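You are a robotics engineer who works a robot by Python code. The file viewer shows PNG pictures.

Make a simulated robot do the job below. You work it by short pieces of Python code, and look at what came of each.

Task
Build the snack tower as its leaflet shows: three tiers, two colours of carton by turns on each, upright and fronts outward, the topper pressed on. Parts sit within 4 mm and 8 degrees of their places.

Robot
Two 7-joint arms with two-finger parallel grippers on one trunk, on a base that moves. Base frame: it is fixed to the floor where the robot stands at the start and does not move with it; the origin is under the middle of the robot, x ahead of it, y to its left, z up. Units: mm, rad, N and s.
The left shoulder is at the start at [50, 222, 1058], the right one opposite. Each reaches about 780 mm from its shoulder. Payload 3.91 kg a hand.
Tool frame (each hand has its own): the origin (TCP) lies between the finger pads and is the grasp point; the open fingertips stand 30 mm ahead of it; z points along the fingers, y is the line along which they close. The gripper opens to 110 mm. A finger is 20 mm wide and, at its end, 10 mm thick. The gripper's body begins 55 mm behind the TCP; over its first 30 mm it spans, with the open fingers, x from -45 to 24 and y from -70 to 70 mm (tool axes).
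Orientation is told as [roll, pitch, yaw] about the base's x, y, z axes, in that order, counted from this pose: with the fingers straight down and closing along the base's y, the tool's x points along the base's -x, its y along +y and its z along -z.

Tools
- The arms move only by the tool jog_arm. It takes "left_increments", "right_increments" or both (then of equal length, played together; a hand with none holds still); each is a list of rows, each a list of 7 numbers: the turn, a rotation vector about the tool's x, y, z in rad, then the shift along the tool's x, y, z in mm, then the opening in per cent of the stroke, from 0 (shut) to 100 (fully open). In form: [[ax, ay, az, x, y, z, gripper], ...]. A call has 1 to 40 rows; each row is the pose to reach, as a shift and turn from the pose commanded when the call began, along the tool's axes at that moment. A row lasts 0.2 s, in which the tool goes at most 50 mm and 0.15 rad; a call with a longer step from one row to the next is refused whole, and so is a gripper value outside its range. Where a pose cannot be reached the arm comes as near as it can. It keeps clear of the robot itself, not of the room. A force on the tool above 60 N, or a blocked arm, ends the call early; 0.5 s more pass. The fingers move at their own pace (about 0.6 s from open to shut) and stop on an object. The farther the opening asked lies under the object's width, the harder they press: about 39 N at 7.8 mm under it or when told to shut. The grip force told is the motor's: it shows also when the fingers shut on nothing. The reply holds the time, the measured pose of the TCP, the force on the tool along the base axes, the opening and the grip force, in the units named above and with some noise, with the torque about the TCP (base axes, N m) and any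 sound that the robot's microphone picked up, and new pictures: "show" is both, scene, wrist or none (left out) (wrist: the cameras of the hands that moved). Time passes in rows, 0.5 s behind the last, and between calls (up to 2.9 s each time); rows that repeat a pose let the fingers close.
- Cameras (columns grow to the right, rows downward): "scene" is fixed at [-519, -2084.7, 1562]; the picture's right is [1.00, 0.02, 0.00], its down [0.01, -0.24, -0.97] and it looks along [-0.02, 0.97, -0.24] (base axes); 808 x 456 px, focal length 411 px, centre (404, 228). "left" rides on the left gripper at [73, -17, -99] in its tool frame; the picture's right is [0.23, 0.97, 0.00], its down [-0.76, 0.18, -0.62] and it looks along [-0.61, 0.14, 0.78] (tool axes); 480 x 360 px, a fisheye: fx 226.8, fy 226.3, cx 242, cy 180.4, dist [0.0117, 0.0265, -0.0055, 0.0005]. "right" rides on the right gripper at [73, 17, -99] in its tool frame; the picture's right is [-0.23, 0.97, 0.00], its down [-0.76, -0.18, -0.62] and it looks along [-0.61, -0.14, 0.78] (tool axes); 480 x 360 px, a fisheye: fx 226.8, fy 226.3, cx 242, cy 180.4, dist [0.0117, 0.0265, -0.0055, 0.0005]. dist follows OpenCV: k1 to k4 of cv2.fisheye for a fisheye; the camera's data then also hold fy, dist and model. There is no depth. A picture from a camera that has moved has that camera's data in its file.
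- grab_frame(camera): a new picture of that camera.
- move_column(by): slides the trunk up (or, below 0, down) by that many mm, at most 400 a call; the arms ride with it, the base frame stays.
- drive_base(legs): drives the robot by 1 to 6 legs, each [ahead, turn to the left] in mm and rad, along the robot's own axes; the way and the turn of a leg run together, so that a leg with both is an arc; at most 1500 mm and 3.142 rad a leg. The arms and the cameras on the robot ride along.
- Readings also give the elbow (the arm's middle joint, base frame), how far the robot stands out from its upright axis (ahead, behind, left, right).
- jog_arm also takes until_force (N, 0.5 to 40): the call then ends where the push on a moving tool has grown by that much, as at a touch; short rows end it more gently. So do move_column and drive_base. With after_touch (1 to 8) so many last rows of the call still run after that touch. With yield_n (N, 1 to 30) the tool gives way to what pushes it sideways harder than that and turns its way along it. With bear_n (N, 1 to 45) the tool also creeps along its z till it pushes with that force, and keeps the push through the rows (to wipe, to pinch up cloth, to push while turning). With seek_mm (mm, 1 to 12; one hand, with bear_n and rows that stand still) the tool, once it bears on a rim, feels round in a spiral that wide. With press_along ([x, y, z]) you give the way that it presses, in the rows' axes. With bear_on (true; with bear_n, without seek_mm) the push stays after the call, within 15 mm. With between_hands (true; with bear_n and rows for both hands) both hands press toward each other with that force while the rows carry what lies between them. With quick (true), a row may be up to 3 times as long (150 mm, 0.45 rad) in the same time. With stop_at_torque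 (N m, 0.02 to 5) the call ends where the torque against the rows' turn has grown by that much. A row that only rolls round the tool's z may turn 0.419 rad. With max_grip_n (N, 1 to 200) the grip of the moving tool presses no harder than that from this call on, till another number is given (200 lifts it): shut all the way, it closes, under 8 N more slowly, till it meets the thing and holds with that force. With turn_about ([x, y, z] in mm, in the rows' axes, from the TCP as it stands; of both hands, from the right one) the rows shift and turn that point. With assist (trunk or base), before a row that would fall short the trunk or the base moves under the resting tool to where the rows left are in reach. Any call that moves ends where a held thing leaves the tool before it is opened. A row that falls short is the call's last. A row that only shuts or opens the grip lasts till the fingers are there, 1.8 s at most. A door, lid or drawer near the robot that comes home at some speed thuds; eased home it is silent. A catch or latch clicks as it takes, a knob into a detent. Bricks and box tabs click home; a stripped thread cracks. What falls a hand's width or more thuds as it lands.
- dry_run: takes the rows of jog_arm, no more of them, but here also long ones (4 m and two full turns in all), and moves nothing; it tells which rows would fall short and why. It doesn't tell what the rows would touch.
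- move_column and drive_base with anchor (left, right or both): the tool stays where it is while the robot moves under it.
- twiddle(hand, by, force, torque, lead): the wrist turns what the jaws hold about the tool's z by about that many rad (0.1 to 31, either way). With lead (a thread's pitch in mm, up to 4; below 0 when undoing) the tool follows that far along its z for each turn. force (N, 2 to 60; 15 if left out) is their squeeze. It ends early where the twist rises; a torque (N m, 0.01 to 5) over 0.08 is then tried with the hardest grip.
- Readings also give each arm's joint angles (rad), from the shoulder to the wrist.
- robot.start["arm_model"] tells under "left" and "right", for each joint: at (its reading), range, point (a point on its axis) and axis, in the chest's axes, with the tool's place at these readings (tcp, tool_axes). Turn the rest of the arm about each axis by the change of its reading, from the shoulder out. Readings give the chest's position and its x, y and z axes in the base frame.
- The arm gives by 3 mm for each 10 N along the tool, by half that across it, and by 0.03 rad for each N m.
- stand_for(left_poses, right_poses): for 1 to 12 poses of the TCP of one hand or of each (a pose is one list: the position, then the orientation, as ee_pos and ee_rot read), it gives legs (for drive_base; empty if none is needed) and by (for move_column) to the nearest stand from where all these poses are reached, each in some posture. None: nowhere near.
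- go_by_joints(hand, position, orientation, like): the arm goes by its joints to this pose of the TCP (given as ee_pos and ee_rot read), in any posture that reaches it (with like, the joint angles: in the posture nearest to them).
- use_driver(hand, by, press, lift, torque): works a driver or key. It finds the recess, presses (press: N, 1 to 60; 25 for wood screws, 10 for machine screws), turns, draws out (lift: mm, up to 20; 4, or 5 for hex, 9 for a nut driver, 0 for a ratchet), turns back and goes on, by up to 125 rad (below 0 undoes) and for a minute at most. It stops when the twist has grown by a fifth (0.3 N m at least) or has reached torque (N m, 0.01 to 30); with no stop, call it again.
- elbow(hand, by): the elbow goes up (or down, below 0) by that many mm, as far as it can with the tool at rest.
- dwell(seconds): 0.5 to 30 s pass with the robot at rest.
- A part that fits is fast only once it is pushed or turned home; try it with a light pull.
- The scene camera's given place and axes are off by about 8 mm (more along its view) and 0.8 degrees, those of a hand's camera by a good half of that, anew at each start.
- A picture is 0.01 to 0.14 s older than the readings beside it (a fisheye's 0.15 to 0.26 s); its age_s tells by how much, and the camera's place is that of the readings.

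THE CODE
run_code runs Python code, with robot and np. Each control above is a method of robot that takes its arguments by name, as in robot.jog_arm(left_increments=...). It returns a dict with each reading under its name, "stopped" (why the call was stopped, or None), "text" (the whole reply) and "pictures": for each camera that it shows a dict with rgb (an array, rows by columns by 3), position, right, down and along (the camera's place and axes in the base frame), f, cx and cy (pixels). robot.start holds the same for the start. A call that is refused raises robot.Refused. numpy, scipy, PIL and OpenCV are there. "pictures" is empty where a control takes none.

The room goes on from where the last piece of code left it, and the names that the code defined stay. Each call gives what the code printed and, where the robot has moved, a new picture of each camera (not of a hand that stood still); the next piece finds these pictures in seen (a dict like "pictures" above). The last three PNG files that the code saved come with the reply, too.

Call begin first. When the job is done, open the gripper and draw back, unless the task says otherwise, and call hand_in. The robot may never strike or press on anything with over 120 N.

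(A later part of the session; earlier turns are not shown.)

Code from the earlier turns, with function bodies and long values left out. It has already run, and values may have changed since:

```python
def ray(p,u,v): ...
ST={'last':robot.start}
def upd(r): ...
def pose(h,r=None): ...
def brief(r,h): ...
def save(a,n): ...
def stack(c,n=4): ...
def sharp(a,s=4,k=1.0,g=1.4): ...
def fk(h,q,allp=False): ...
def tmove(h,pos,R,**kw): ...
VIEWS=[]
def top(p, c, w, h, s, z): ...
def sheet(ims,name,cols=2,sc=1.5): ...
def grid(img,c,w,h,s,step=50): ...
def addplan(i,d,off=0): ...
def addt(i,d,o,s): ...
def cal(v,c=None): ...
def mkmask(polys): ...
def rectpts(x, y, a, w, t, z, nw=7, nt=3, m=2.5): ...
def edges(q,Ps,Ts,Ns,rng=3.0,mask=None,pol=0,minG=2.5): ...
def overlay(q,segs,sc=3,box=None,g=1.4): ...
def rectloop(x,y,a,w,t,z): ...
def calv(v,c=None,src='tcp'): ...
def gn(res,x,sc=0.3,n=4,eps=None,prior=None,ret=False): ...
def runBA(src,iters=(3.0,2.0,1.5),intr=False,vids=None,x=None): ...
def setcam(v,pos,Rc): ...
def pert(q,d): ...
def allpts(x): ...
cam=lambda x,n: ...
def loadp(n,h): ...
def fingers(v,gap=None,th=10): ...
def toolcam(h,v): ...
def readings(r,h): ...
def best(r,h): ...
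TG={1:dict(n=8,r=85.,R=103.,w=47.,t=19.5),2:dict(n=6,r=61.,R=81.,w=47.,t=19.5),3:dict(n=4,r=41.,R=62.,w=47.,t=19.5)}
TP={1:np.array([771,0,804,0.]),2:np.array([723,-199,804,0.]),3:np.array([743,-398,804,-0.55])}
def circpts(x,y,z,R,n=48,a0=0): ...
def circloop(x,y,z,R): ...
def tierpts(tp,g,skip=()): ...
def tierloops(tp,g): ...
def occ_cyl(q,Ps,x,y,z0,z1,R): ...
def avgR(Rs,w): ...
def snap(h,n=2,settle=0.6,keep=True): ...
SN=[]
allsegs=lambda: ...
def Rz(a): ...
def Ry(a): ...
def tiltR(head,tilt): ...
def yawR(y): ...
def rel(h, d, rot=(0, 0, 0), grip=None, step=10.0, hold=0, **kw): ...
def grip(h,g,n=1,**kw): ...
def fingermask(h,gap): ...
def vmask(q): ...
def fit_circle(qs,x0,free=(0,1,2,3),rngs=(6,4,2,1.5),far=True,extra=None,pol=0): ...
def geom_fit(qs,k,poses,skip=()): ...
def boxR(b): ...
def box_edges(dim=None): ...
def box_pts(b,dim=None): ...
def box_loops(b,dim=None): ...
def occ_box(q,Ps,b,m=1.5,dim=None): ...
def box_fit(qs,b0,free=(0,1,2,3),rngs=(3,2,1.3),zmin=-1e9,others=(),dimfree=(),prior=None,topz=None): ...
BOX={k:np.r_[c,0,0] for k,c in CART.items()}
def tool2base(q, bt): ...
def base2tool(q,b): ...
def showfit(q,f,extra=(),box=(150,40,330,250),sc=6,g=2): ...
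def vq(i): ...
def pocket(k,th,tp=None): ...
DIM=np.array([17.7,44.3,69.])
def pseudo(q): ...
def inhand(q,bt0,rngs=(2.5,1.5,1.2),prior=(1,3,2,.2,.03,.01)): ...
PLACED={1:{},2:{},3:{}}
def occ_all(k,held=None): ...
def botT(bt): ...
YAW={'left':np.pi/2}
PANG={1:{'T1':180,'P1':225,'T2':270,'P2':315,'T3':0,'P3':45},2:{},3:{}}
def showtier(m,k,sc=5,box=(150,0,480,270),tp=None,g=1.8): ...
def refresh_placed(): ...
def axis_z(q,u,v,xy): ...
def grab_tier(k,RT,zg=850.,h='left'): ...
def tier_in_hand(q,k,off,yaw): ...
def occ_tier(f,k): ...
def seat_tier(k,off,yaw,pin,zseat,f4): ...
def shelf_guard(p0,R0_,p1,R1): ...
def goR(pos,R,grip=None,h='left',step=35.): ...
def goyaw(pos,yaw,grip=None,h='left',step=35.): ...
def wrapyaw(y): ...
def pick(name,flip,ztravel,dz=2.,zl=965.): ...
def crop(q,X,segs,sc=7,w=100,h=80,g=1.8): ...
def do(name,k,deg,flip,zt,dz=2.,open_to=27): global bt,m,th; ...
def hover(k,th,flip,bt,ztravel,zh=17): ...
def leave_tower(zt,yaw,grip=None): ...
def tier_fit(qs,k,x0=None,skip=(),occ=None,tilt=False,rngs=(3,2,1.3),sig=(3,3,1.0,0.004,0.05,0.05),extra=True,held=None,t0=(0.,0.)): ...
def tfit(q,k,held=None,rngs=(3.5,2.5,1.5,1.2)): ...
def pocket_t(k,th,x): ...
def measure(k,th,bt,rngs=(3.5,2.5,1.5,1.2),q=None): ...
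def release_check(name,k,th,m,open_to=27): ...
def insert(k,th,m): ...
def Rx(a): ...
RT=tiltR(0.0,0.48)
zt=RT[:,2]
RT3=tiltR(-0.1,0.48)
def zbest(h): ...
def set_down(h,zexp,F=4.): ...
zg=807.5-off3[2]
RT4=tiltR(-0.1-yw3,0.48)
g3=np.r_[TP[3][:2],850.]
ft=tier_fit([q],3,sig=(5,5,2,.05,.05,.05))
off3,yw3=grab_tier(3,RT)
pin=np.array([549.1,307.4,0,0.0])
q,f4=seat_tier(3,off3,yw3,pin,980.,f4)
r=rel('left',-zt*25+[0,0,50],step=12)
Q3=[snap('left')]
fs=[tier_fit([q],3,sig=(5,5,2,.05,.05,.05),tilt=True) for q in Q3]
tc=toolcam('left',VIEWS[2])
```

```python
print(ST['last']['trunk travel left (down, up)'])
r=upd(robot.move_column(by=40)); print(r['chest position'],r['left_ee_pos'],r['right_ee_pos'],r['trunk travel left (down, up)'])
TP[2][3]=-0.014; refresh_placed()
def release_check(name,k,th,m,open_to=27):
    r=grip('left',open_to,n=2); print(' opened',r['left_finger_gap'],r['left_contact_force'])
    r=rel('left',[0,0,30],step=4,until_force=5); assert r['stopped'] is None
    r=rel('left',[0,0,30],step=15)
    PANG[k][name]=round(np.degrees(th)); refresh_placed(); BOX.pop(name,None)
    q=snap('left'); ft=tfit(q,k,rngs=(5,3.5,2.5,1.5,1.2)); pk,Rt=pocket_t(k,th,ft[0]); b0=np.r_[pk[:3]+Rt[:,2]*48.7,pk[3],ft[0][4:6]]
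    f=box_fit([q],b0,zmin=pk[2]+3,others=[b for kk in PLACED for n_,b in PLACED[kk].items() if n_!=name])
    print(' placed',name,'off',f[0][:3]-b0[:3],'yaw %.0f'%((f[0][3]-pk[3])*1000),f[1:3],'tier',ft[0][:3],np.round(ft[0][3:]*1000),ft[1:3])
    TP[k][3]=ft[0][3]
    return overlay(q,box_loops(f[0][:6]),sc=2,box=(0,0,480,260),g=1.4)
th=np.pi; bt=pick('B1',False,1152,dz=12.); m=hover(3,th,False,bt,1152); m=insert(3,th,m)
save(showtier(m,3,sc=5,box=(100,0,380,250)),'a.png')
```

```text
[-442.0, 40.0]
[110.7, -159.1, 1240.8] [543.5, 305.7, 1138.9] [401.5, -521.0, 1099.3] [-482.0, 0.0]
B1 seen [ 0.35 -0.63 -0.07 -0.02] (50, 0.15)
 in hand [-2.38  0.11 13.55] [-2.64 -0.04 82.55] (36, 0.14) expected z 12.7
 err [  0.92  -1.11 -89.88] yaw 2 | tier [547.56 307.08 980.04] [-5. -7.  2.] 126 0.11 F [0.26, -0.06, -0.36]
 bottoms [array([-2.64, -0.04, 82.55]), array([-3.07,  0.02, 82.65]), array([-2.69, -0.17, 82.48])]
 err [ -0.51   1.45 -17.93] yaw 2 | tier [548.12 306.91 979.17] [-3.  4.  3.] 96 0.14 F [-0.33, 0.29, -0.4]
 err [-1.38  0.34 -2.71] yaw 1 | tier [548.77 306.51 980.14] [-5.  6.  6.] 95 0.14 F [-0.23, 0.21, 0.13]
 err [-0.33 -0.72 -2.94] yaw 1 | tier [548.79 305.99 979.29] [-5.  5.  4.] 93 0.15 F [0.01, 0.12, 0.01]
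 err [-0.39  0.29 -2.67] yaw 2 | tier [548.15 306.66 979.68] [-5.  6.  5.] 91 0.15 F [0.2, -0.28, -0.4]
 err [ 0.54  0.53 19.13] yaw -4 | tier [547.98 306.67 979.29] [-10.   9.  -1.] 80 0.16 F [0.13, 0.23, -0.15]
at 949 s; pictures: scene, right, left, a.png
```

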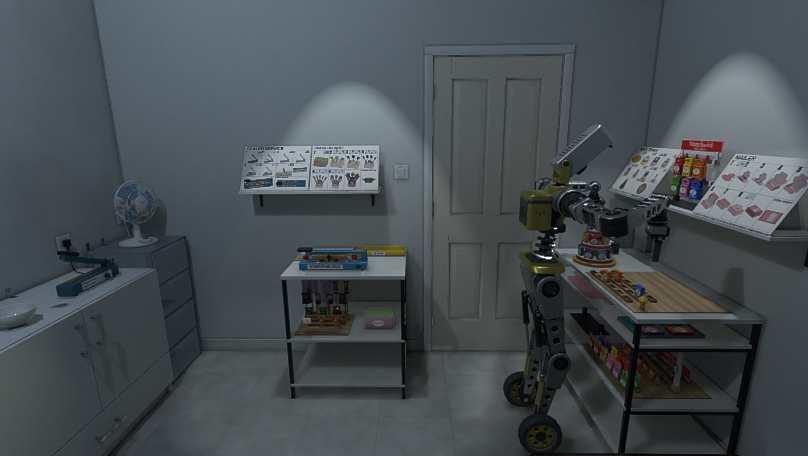

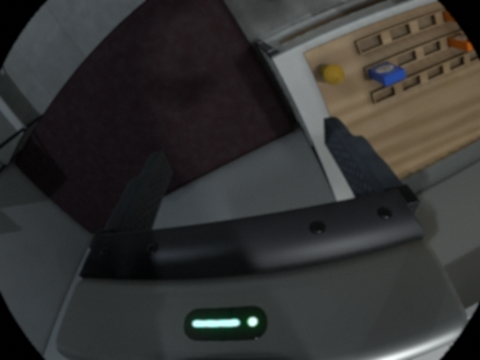

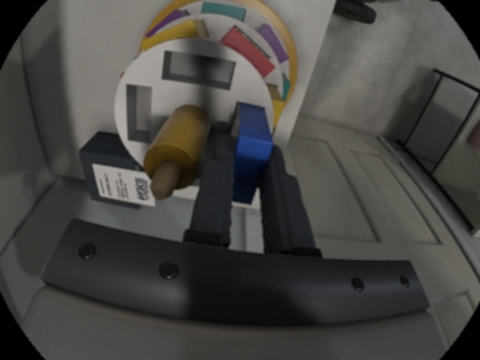

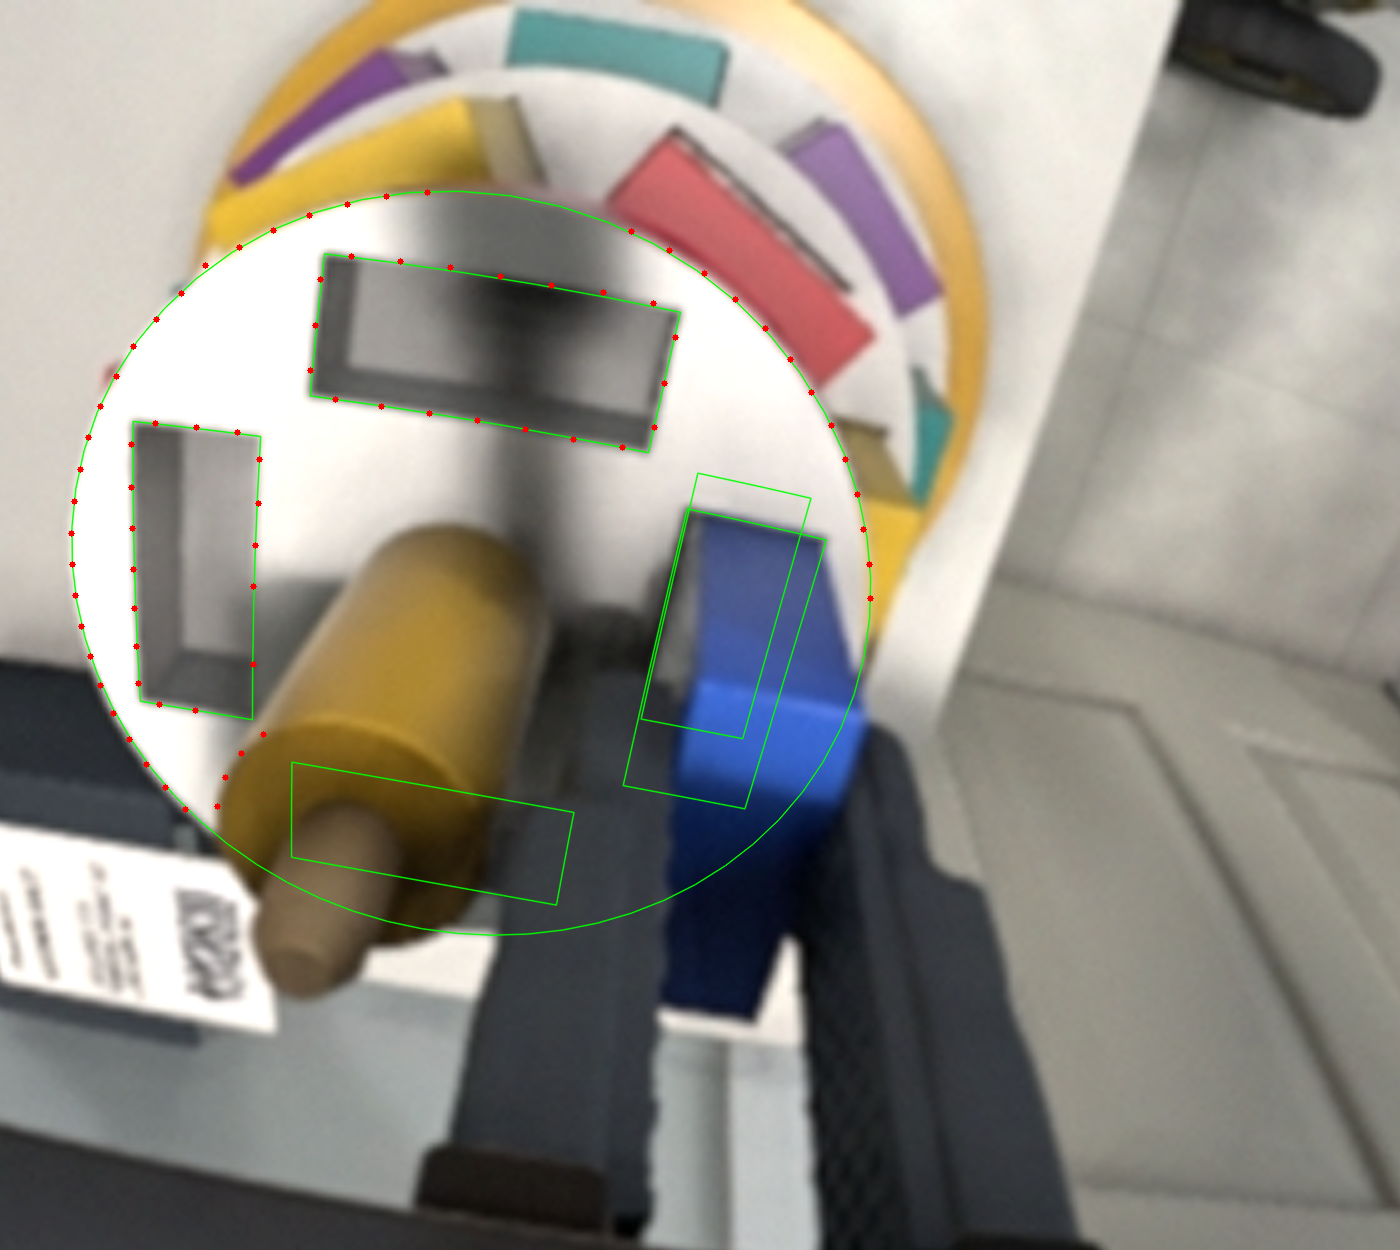

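```python
ims=[release_check('B1',3,th,m,open_to=20.5)]
try:
    ims.append(do('B2',3,0,False,1152,dz=12.,open_to=20.5))
finally: sheet(ims,'a.png',sc=1)
```

```text
opened 22.7 [-0.2, -0.7, -0.4]
 placed B1 off [-0.83 -0.24 -0.08] yaw 3 (39, 0.1) tier [548.6  306.47 979.25] [-9. -4. -4.] (114, 0.13)
B2 seen [ 1.75 -1.82 -0.17 -0.  ] (36, 0.14)
 in hand [-0.61  0.19 14.14] [-0.88  0.08 83.14] (39, 0.2) expected z 13.4
 err [ -2.6   -0.18 -87.03] yaw 0 | tier [548.81 306.79 980.47] [-10.  14.   3.] 106 0.12 F [-0.2, 0.01, -0.14]
 bottoms [array([-0.88,  0.08, 83.14]), array([-0.92,  0.08, 83.2 ]), array([-0.26, -0.24, 82.73])]
 err [  1.53   0.85 -17.07] yaw 1 | tier [548.48 306.11 980.66] [-9. 16. -0.] 83 0.2 F [-0.03, 0.11, -0.33]
 err [-0.01  0.05 -3.76] yaw 1 | tier [548.51 306.07 980.97] [-10.  14.  -6.] 74 0.19 F [0.3, 0.13, -0.28]
 err [ 1.1   1.   20.56] yaw 6 | tier [549.18 306.15 980.74] [ -5.  -1. -35.] 66 0.16 F [0.01, -0.14, -0.17]
 opened 24.1 [0.2, 0.4, -0.1]
 placed B2 off [-0.64  0.29 -0.09] yaw 3 (37, 0.14) tier [548.83 306.51 980.42] [-7. 13. -8.] (92, 0.2)
at 992 s; pictures: scene, left, a.png
```

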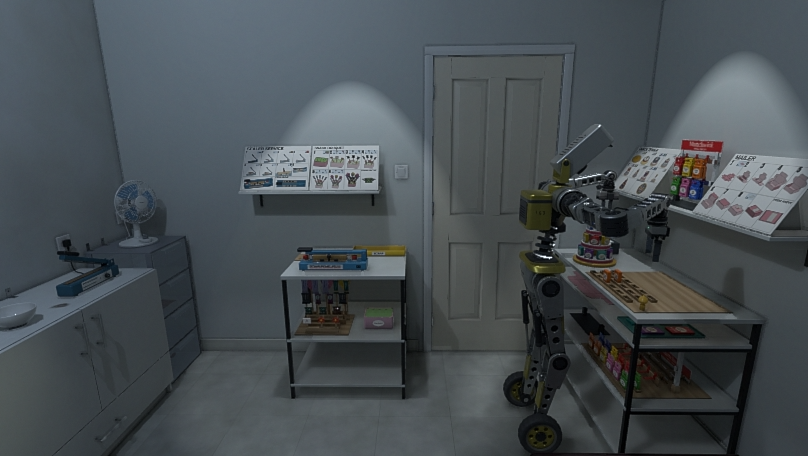

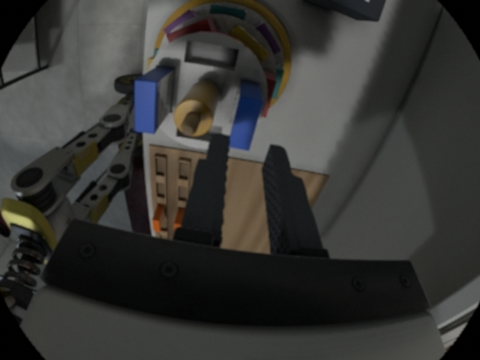

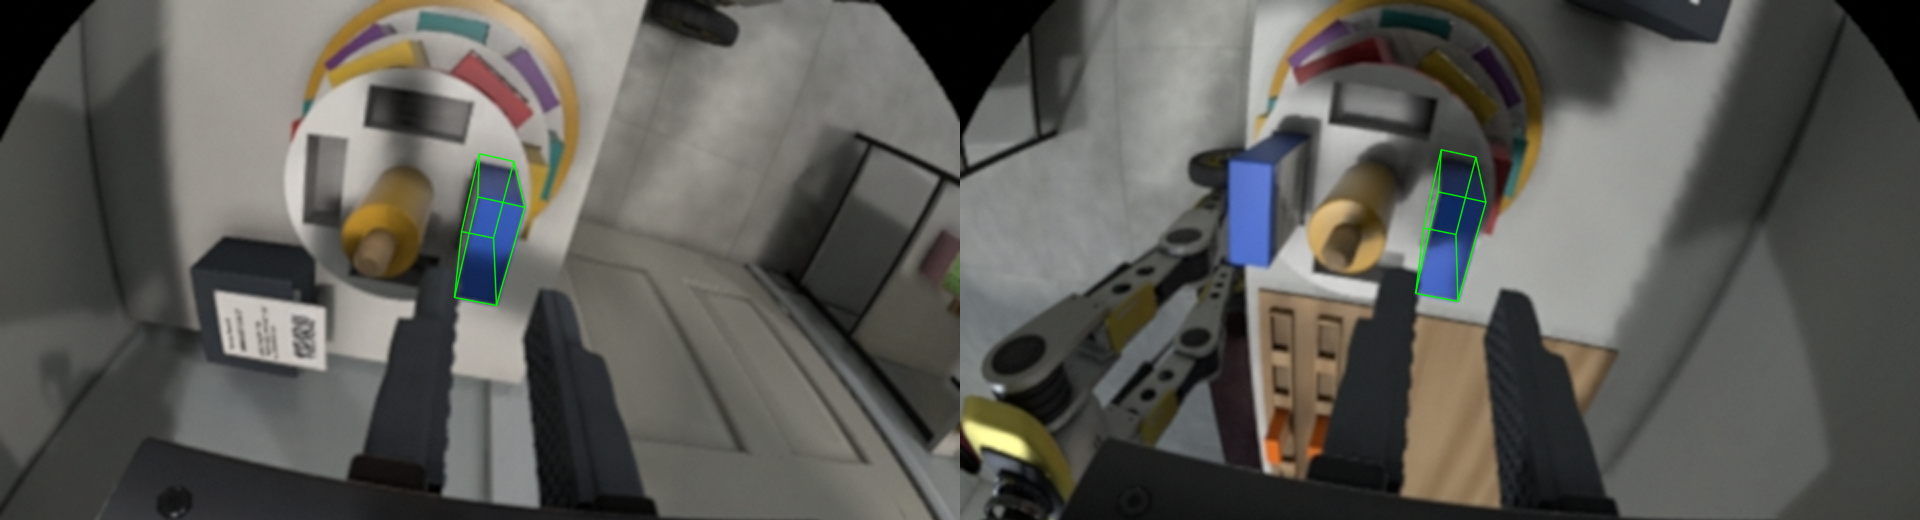

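```python
ims=[]
th=np.pi/2; bt=pick('O2',True,1152,dz=12.); m=hover(3,th,True,bt,1152); save(showtier(m,3,sc=4,box=(150,0,430,250)),'b.png'); m=insert(3,th,m)
assert m['e'][2]>16
ims.append(release_check('O2',3,th,m,open_to=20.5)); sheet(ims,'a.png',sc=1,cols=1)
```

```text
O2 seen [ 0.7  -0.81 -0.56 -0.01] (53, 0.21)
 in hand [-0.35  0.33 12.6 ] [ 0.26  0.29 81.6 ] (38, 0.12) expected z 10.6
 err [ -1.34   0.26 -89.95] yaw -0 | tier [548.63 307.18 979.83] [ -9.  12. -13.] 98 0.12 F [-0.01, 0.0, 0.08]
 bottoms [array([ 0.26,  0.29, 81.6 ]), array([ 0.28,  0.26, 81.06]), array([ 0.69,  0.14, 81.09])]
 err [  0.89   1.63 -16.25] yaw -3 | tier [548.34 307.34 980.65] [-11.  13. -12.] 67 0.13 F [0.12, 0.17, -0.23]
 err [-0.31  2.04 -0.32] yaw -5 | tier [548.48 308.63 983.67] [-13.  23.   0.] 57 0.15 F [0.15, -0.3, -0.28]
 err [-0.35  0.14 -1.16] yaw -5 | tier [548.11 308.75 982.75] [-13.  19.  -1.] 61 0.16 F [0.13, 0.0, -0.19]
 err [ 0.76  0.36 19.38] yaw -4 | tier [548.94 308.53 982.23] [-13.  16.  -0.] 56 0.12 F [-0.14, -0.44, -0.12]
 opened 22.9 [0.1, -0.1, 0.4]
 placed O2 off [-0.19  0.16 -2.33] yaw 9 (42, 0.15) tier [548.36 308.43 982.3 ] [-12.  12.  -9.] (86, 0.18)
at 1026 s; pictures: scene, left, b.png, a.png
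```

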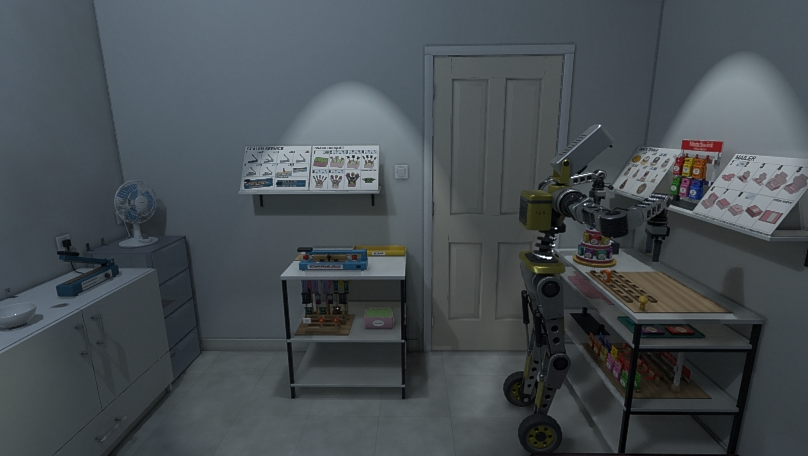

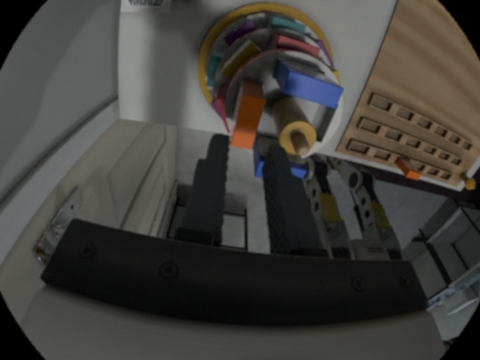

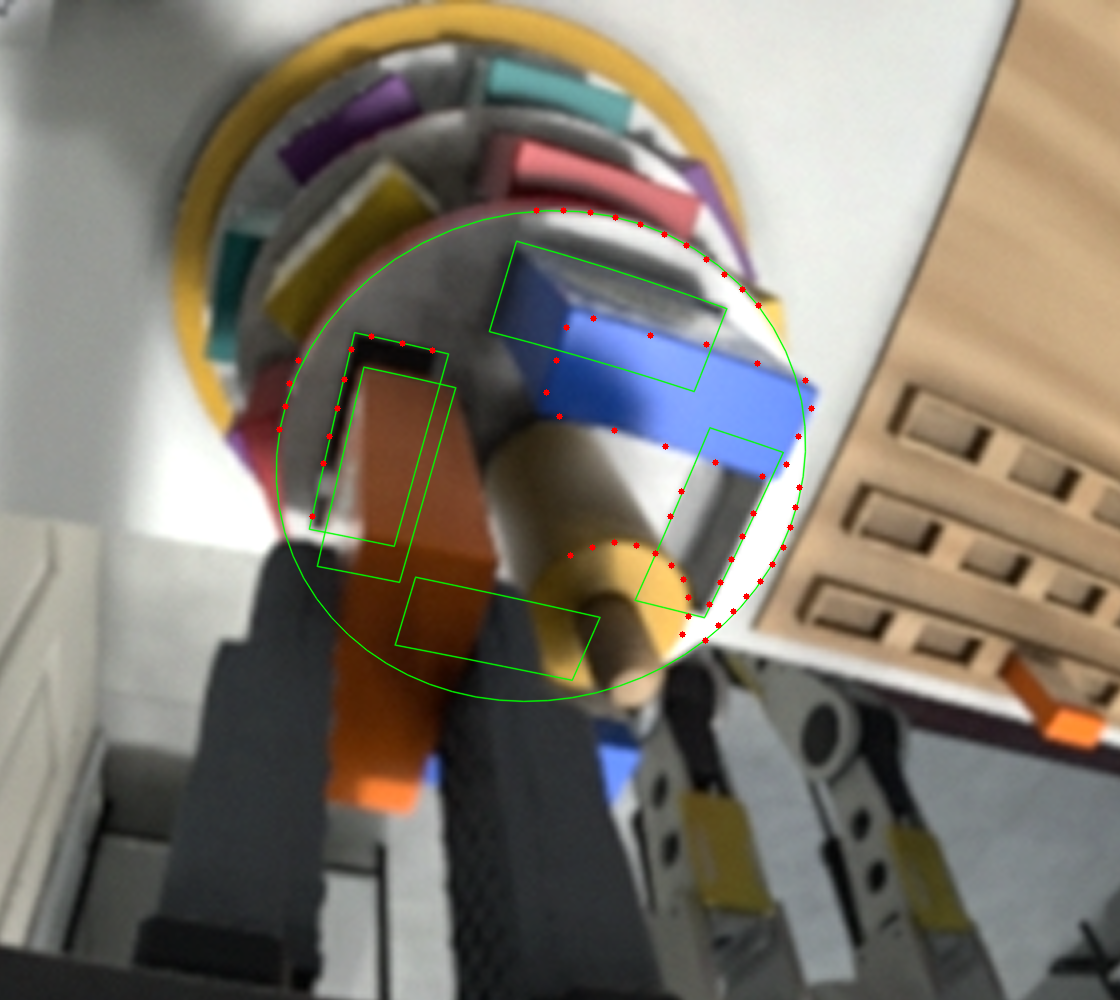

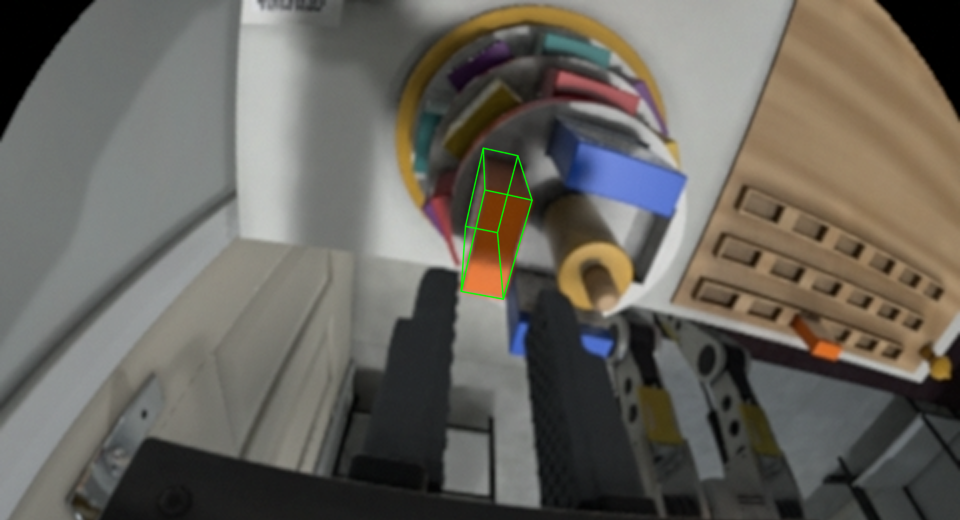

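```python
ims=[]
th=1.5*np.pi; bt=pick('O1',False,1152,dz=12.); m=hover(3,th,False,bt,1152); save(showtier(m,3,sc=4,box=(100,0,380,250)),'b.png'); m=insert(3,th,m)
assert m['e'][2]>16
ims.append(release_check('O1',3,th,m,open_to=20.5)); sheet(ims,'a.png',sc=1,cols=1)
```

```text
O1 seen [ 1.15  0.32 -0.12 -0.01] (51, 0.19)
 in hand [-0.59  0.58 13.59] [-1.22  0.49 82.58] (33, 0.13) expected z 12.0
 err [ -3.16  -0.24 -88.89] yaw 4 | tier [549.33 305.   981.25] [-11. -21. -27.] 88 0.13 F [-0.07, -0.31, -0.17]
 bottoms [array([-1.22,  0.49, 82.58]), array([-1.14,  0.52, 82.34]), array([-1.08,  0.58, 82.38])]
 err [  0.88   1.35 -18.66] yaw 1 | tier [549.33 306.15 980.95] [-15.   7. -19.] 72 0.1 F [-0.17, -0.22, -0.53]
 err [ 1.52 -3.16 -0.71] yaw 4 | tier [548.63 304.31 982.26] [-11. -30. -16.] 66 0.15 F [-0.25, -0.02, -0.13]
 err [ 0.37 -1.45  0.51] yaw 6 | tier [549.38 304.15 982.87] [-10. -43. -19.] 64 0.13 F [0.01, -0.13, -0.1]
 err [ 0.04  0.3  -0.41] yaw 5 | tier [548.95 304.65 982.52] [-11. -32. -17.] 67 0.14 F [0.03, 0.16, -0.29]
 err [-0.7   0.5   3.99] yaw 2 | tier [548.33 304.84 981.56] [-13. -23. -17.] 67 0.13 F [-0.17, 0.0, 0.07]
Traceback (most recent call last):
  File "code90", line 4, in <module>
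    assert m['e'][2]>16
           ^^^^^^^^^^^^
AssertionError
at 1057 s; pictures: scene, left, b.png
```

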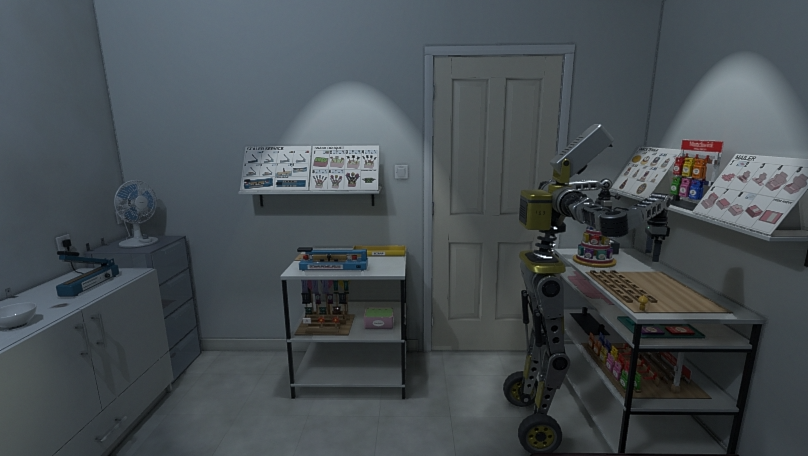

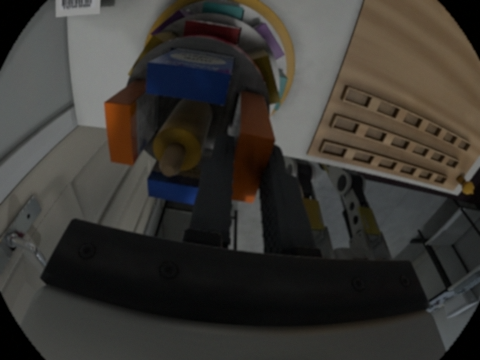

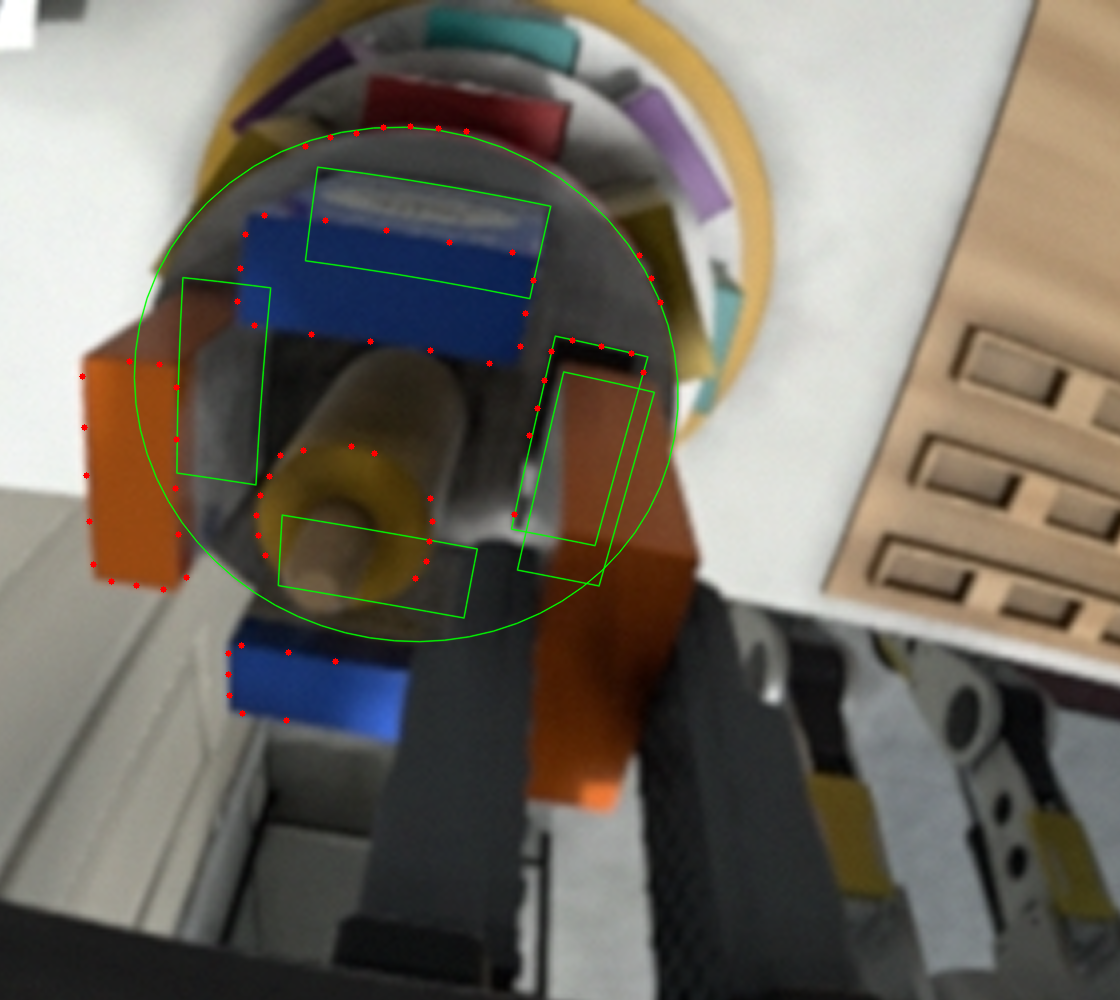

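```python
bt=m['bt']; print(m['q']['tcp'],m['b'][:3]+boxR(m['b'])@[0,0,-69],m['pk'])
r=rel('left',[0,0,14],step=4)
def measure_level(k,th,bt,q=None):
    q=q or snap('left',n=4); b=tool2base(q,bt)
    ft=tier_fit([q],k,occ=occ_all(k,b),held=b,tilt=True,rngs=(3.5,2.5,1.5,1.2),sig=(3,3,0.3,0.004,.003,.003)); pk,Rt=pocket_t(k,th,ft[0])
    bot=b[:3]+boxR(b)@[0,0,-DIM[2]]; e=pk[:3]-bot; ey=(pk[3]-b[3]+np.pi/2)%np.pi-np.pi/2
    print(' err',e,'yaw %.0f'%(ey*1000),'| tier',ft[0][:3],np.round(ft[0][3:]*1000),ft[1],ft[2],'bot',bot,'F',q['F'])
    return dict(q=q,bt=bt,b=b,ft=ft,e=e,ey=ey,pk=pk)
TP[3][:3]=[548.8,306.6,979.8]; refresh_placed()
for q_ in SN[-6:]: measure_level(3,th,bt,q_)
m=measure_level(3,th,bt); print(botT(inhand(m['q'],bt,rngs=(2.5,1.5,1.2),prior=(.3,3,1,.2,.01,.003))[0]),botT(bt))
save(showtier(m,3,sc=6,box=(100,20,320,230),g=2.8),'a.png')
```

```text
[ 550.36  264.98 1060.79] [548.6  264.41 978.46] [547.8  265.05 982.46   4.7 ]
 err [ -4.89   1.05 -91.17] yaw 3 | tier [547.85 306.14 980.01] [-12.  -1.  -2.] 82 0.11 bot [ 552.26  265.29 1071.21] F [-0.07, -0.31, -0.17]
 err [ -0.34   1.3  -19.38] yaw 4 | tier [548.07 306.15 979.96] [-11.   1.  -2.] 70 0.17 bot [547.96 265.04 999.31] F [-0.17, -0.22, -0.53]
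 err [-0.03 -1.05 -4.05] yaw 3 | tier [547.22 306.26 980.06] [-13.  -1.  -2.] 55 0.15 bot [546.75 267.51 984.15] F [-0.25, -0.02, -0.13]
 err [-1.71  1.44 -3.9 ] yaw 3 | tier [547.53 306.81 980.1 ] [-13.  -1.  -2.] 58 0.14 bot [548.72 265.57 984.04] F [0.01, -0.13, -0.1]
 err [-1.91  2.9  -4.21] yaw 3 | tier [547.19 307.08 980.01] [-13.   0.  -2.] 59 0.13 bot [548.58 264.37 984.21] F [0.03, 0.16, -0.29]
 err [-2.11  2.27  1.51] yaw 2 | tier [547.01 306.49 979.96] [-13.  -0.  -3.] 57 0.15 bot [548.6  264.41 978.46] F [-0.17, 0.0, 0.07]
 err [ -0.14   2.06 -11.48] yaw 6 | tier [548.88 306.2  980.29] [-10.   2.  -5.] 67 0.27 bot [548.62 264.33 991.71] F [0.02, -0.2, -0.33]
[ 0.78  0.29 82.42] [-1.14  0.52 82.34]
at 1060 s; pictures: scene, left, a.png
```

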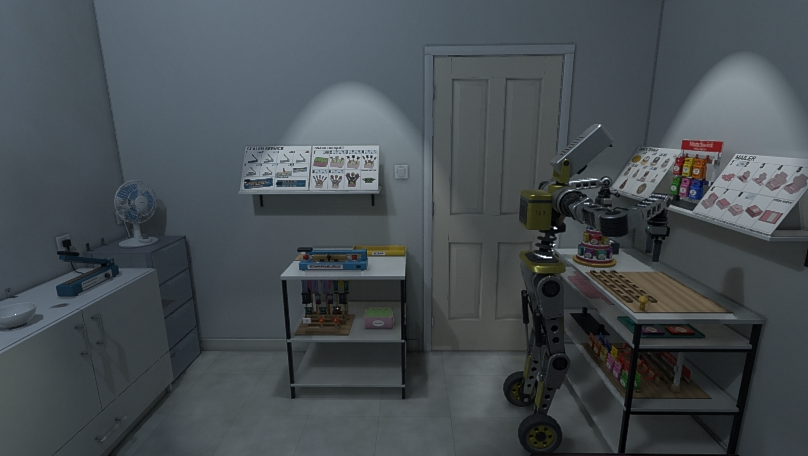

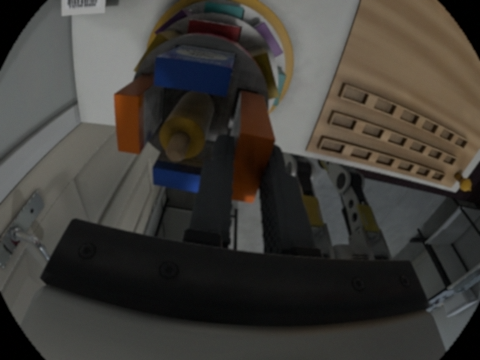

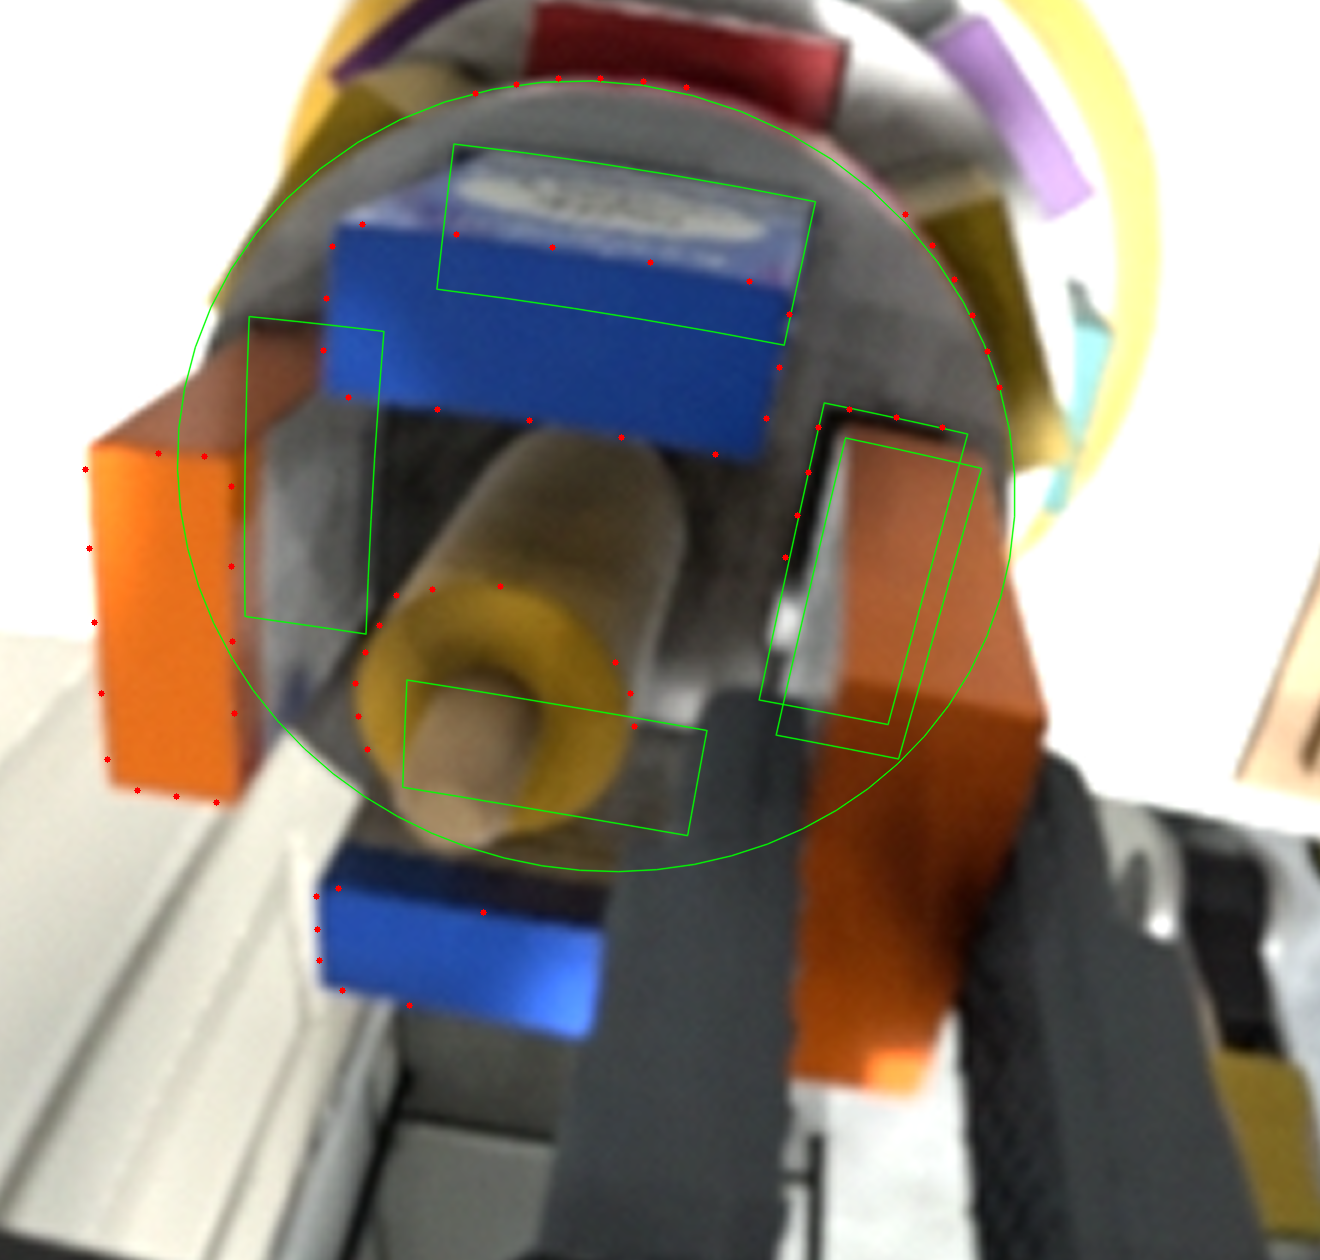

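```python
import inspect
print(pose('left'))
print(bt, th)
```

```text
(array([ 550.4,  265.9, 1073.2]), array([[ 1.  , -0.01, -0.01],
       [-0.01, -1.  ,  0.  ],
       [-0.01,  0.  , -1.  ]]))
(array([-0.42,  0.6 , 13.34]), array([[-0.  ,  1.  ,  0.01],
       [ 1.  , -0.  ,  0.  ],
       [ 0.  ,  0.01, -1.  ]])) 4.71238898038469
at 1060 s; pictures: none, as the robot has not moved
```

```python
r=rel('left',[0,0,5],step=2.5)
q=snap('left',n=4)
bt2,f,pq=inhand(q,bt,prior=(.3,3,1,.2,.01,.003))
print(botT(bt),botT(bt2),f[1:3], q['gap'],q['F'])
bt3,f3,pq=inhand(q,bt2,prior=(1,3,2,.2,.03,.01))
print(botT(bt3),bt3[0],f3[1:3])
m=measure_level(3,th,bt2,q)
save(showtier(m,3,sc=5,box=(120,0,480,300)),'a.png')
save(overlay(q,[],sc=5,box=(120,0,480,300),g=1.8),'b.png')
```

```text
[-1.14  0.52 82.34] [-0.82  0.56 82.2 ] (31, 0.09) 17.1 [0.0, -0.04, -0.39]
[ 0.72  0.24 83.59] [-0.68  0.56 14.61] (34, 0.13)
 err [ -2.26   1.73 -16.55] yaw 5 | tier [547.21 306.62 980.01] [-11.   0.  -2.] 70 0.16 bot [549.02 265.08 996.54] F [0.0, -0.04, -0.39]
at 1061 s; pictures: scene, left, a.png, b.png
```

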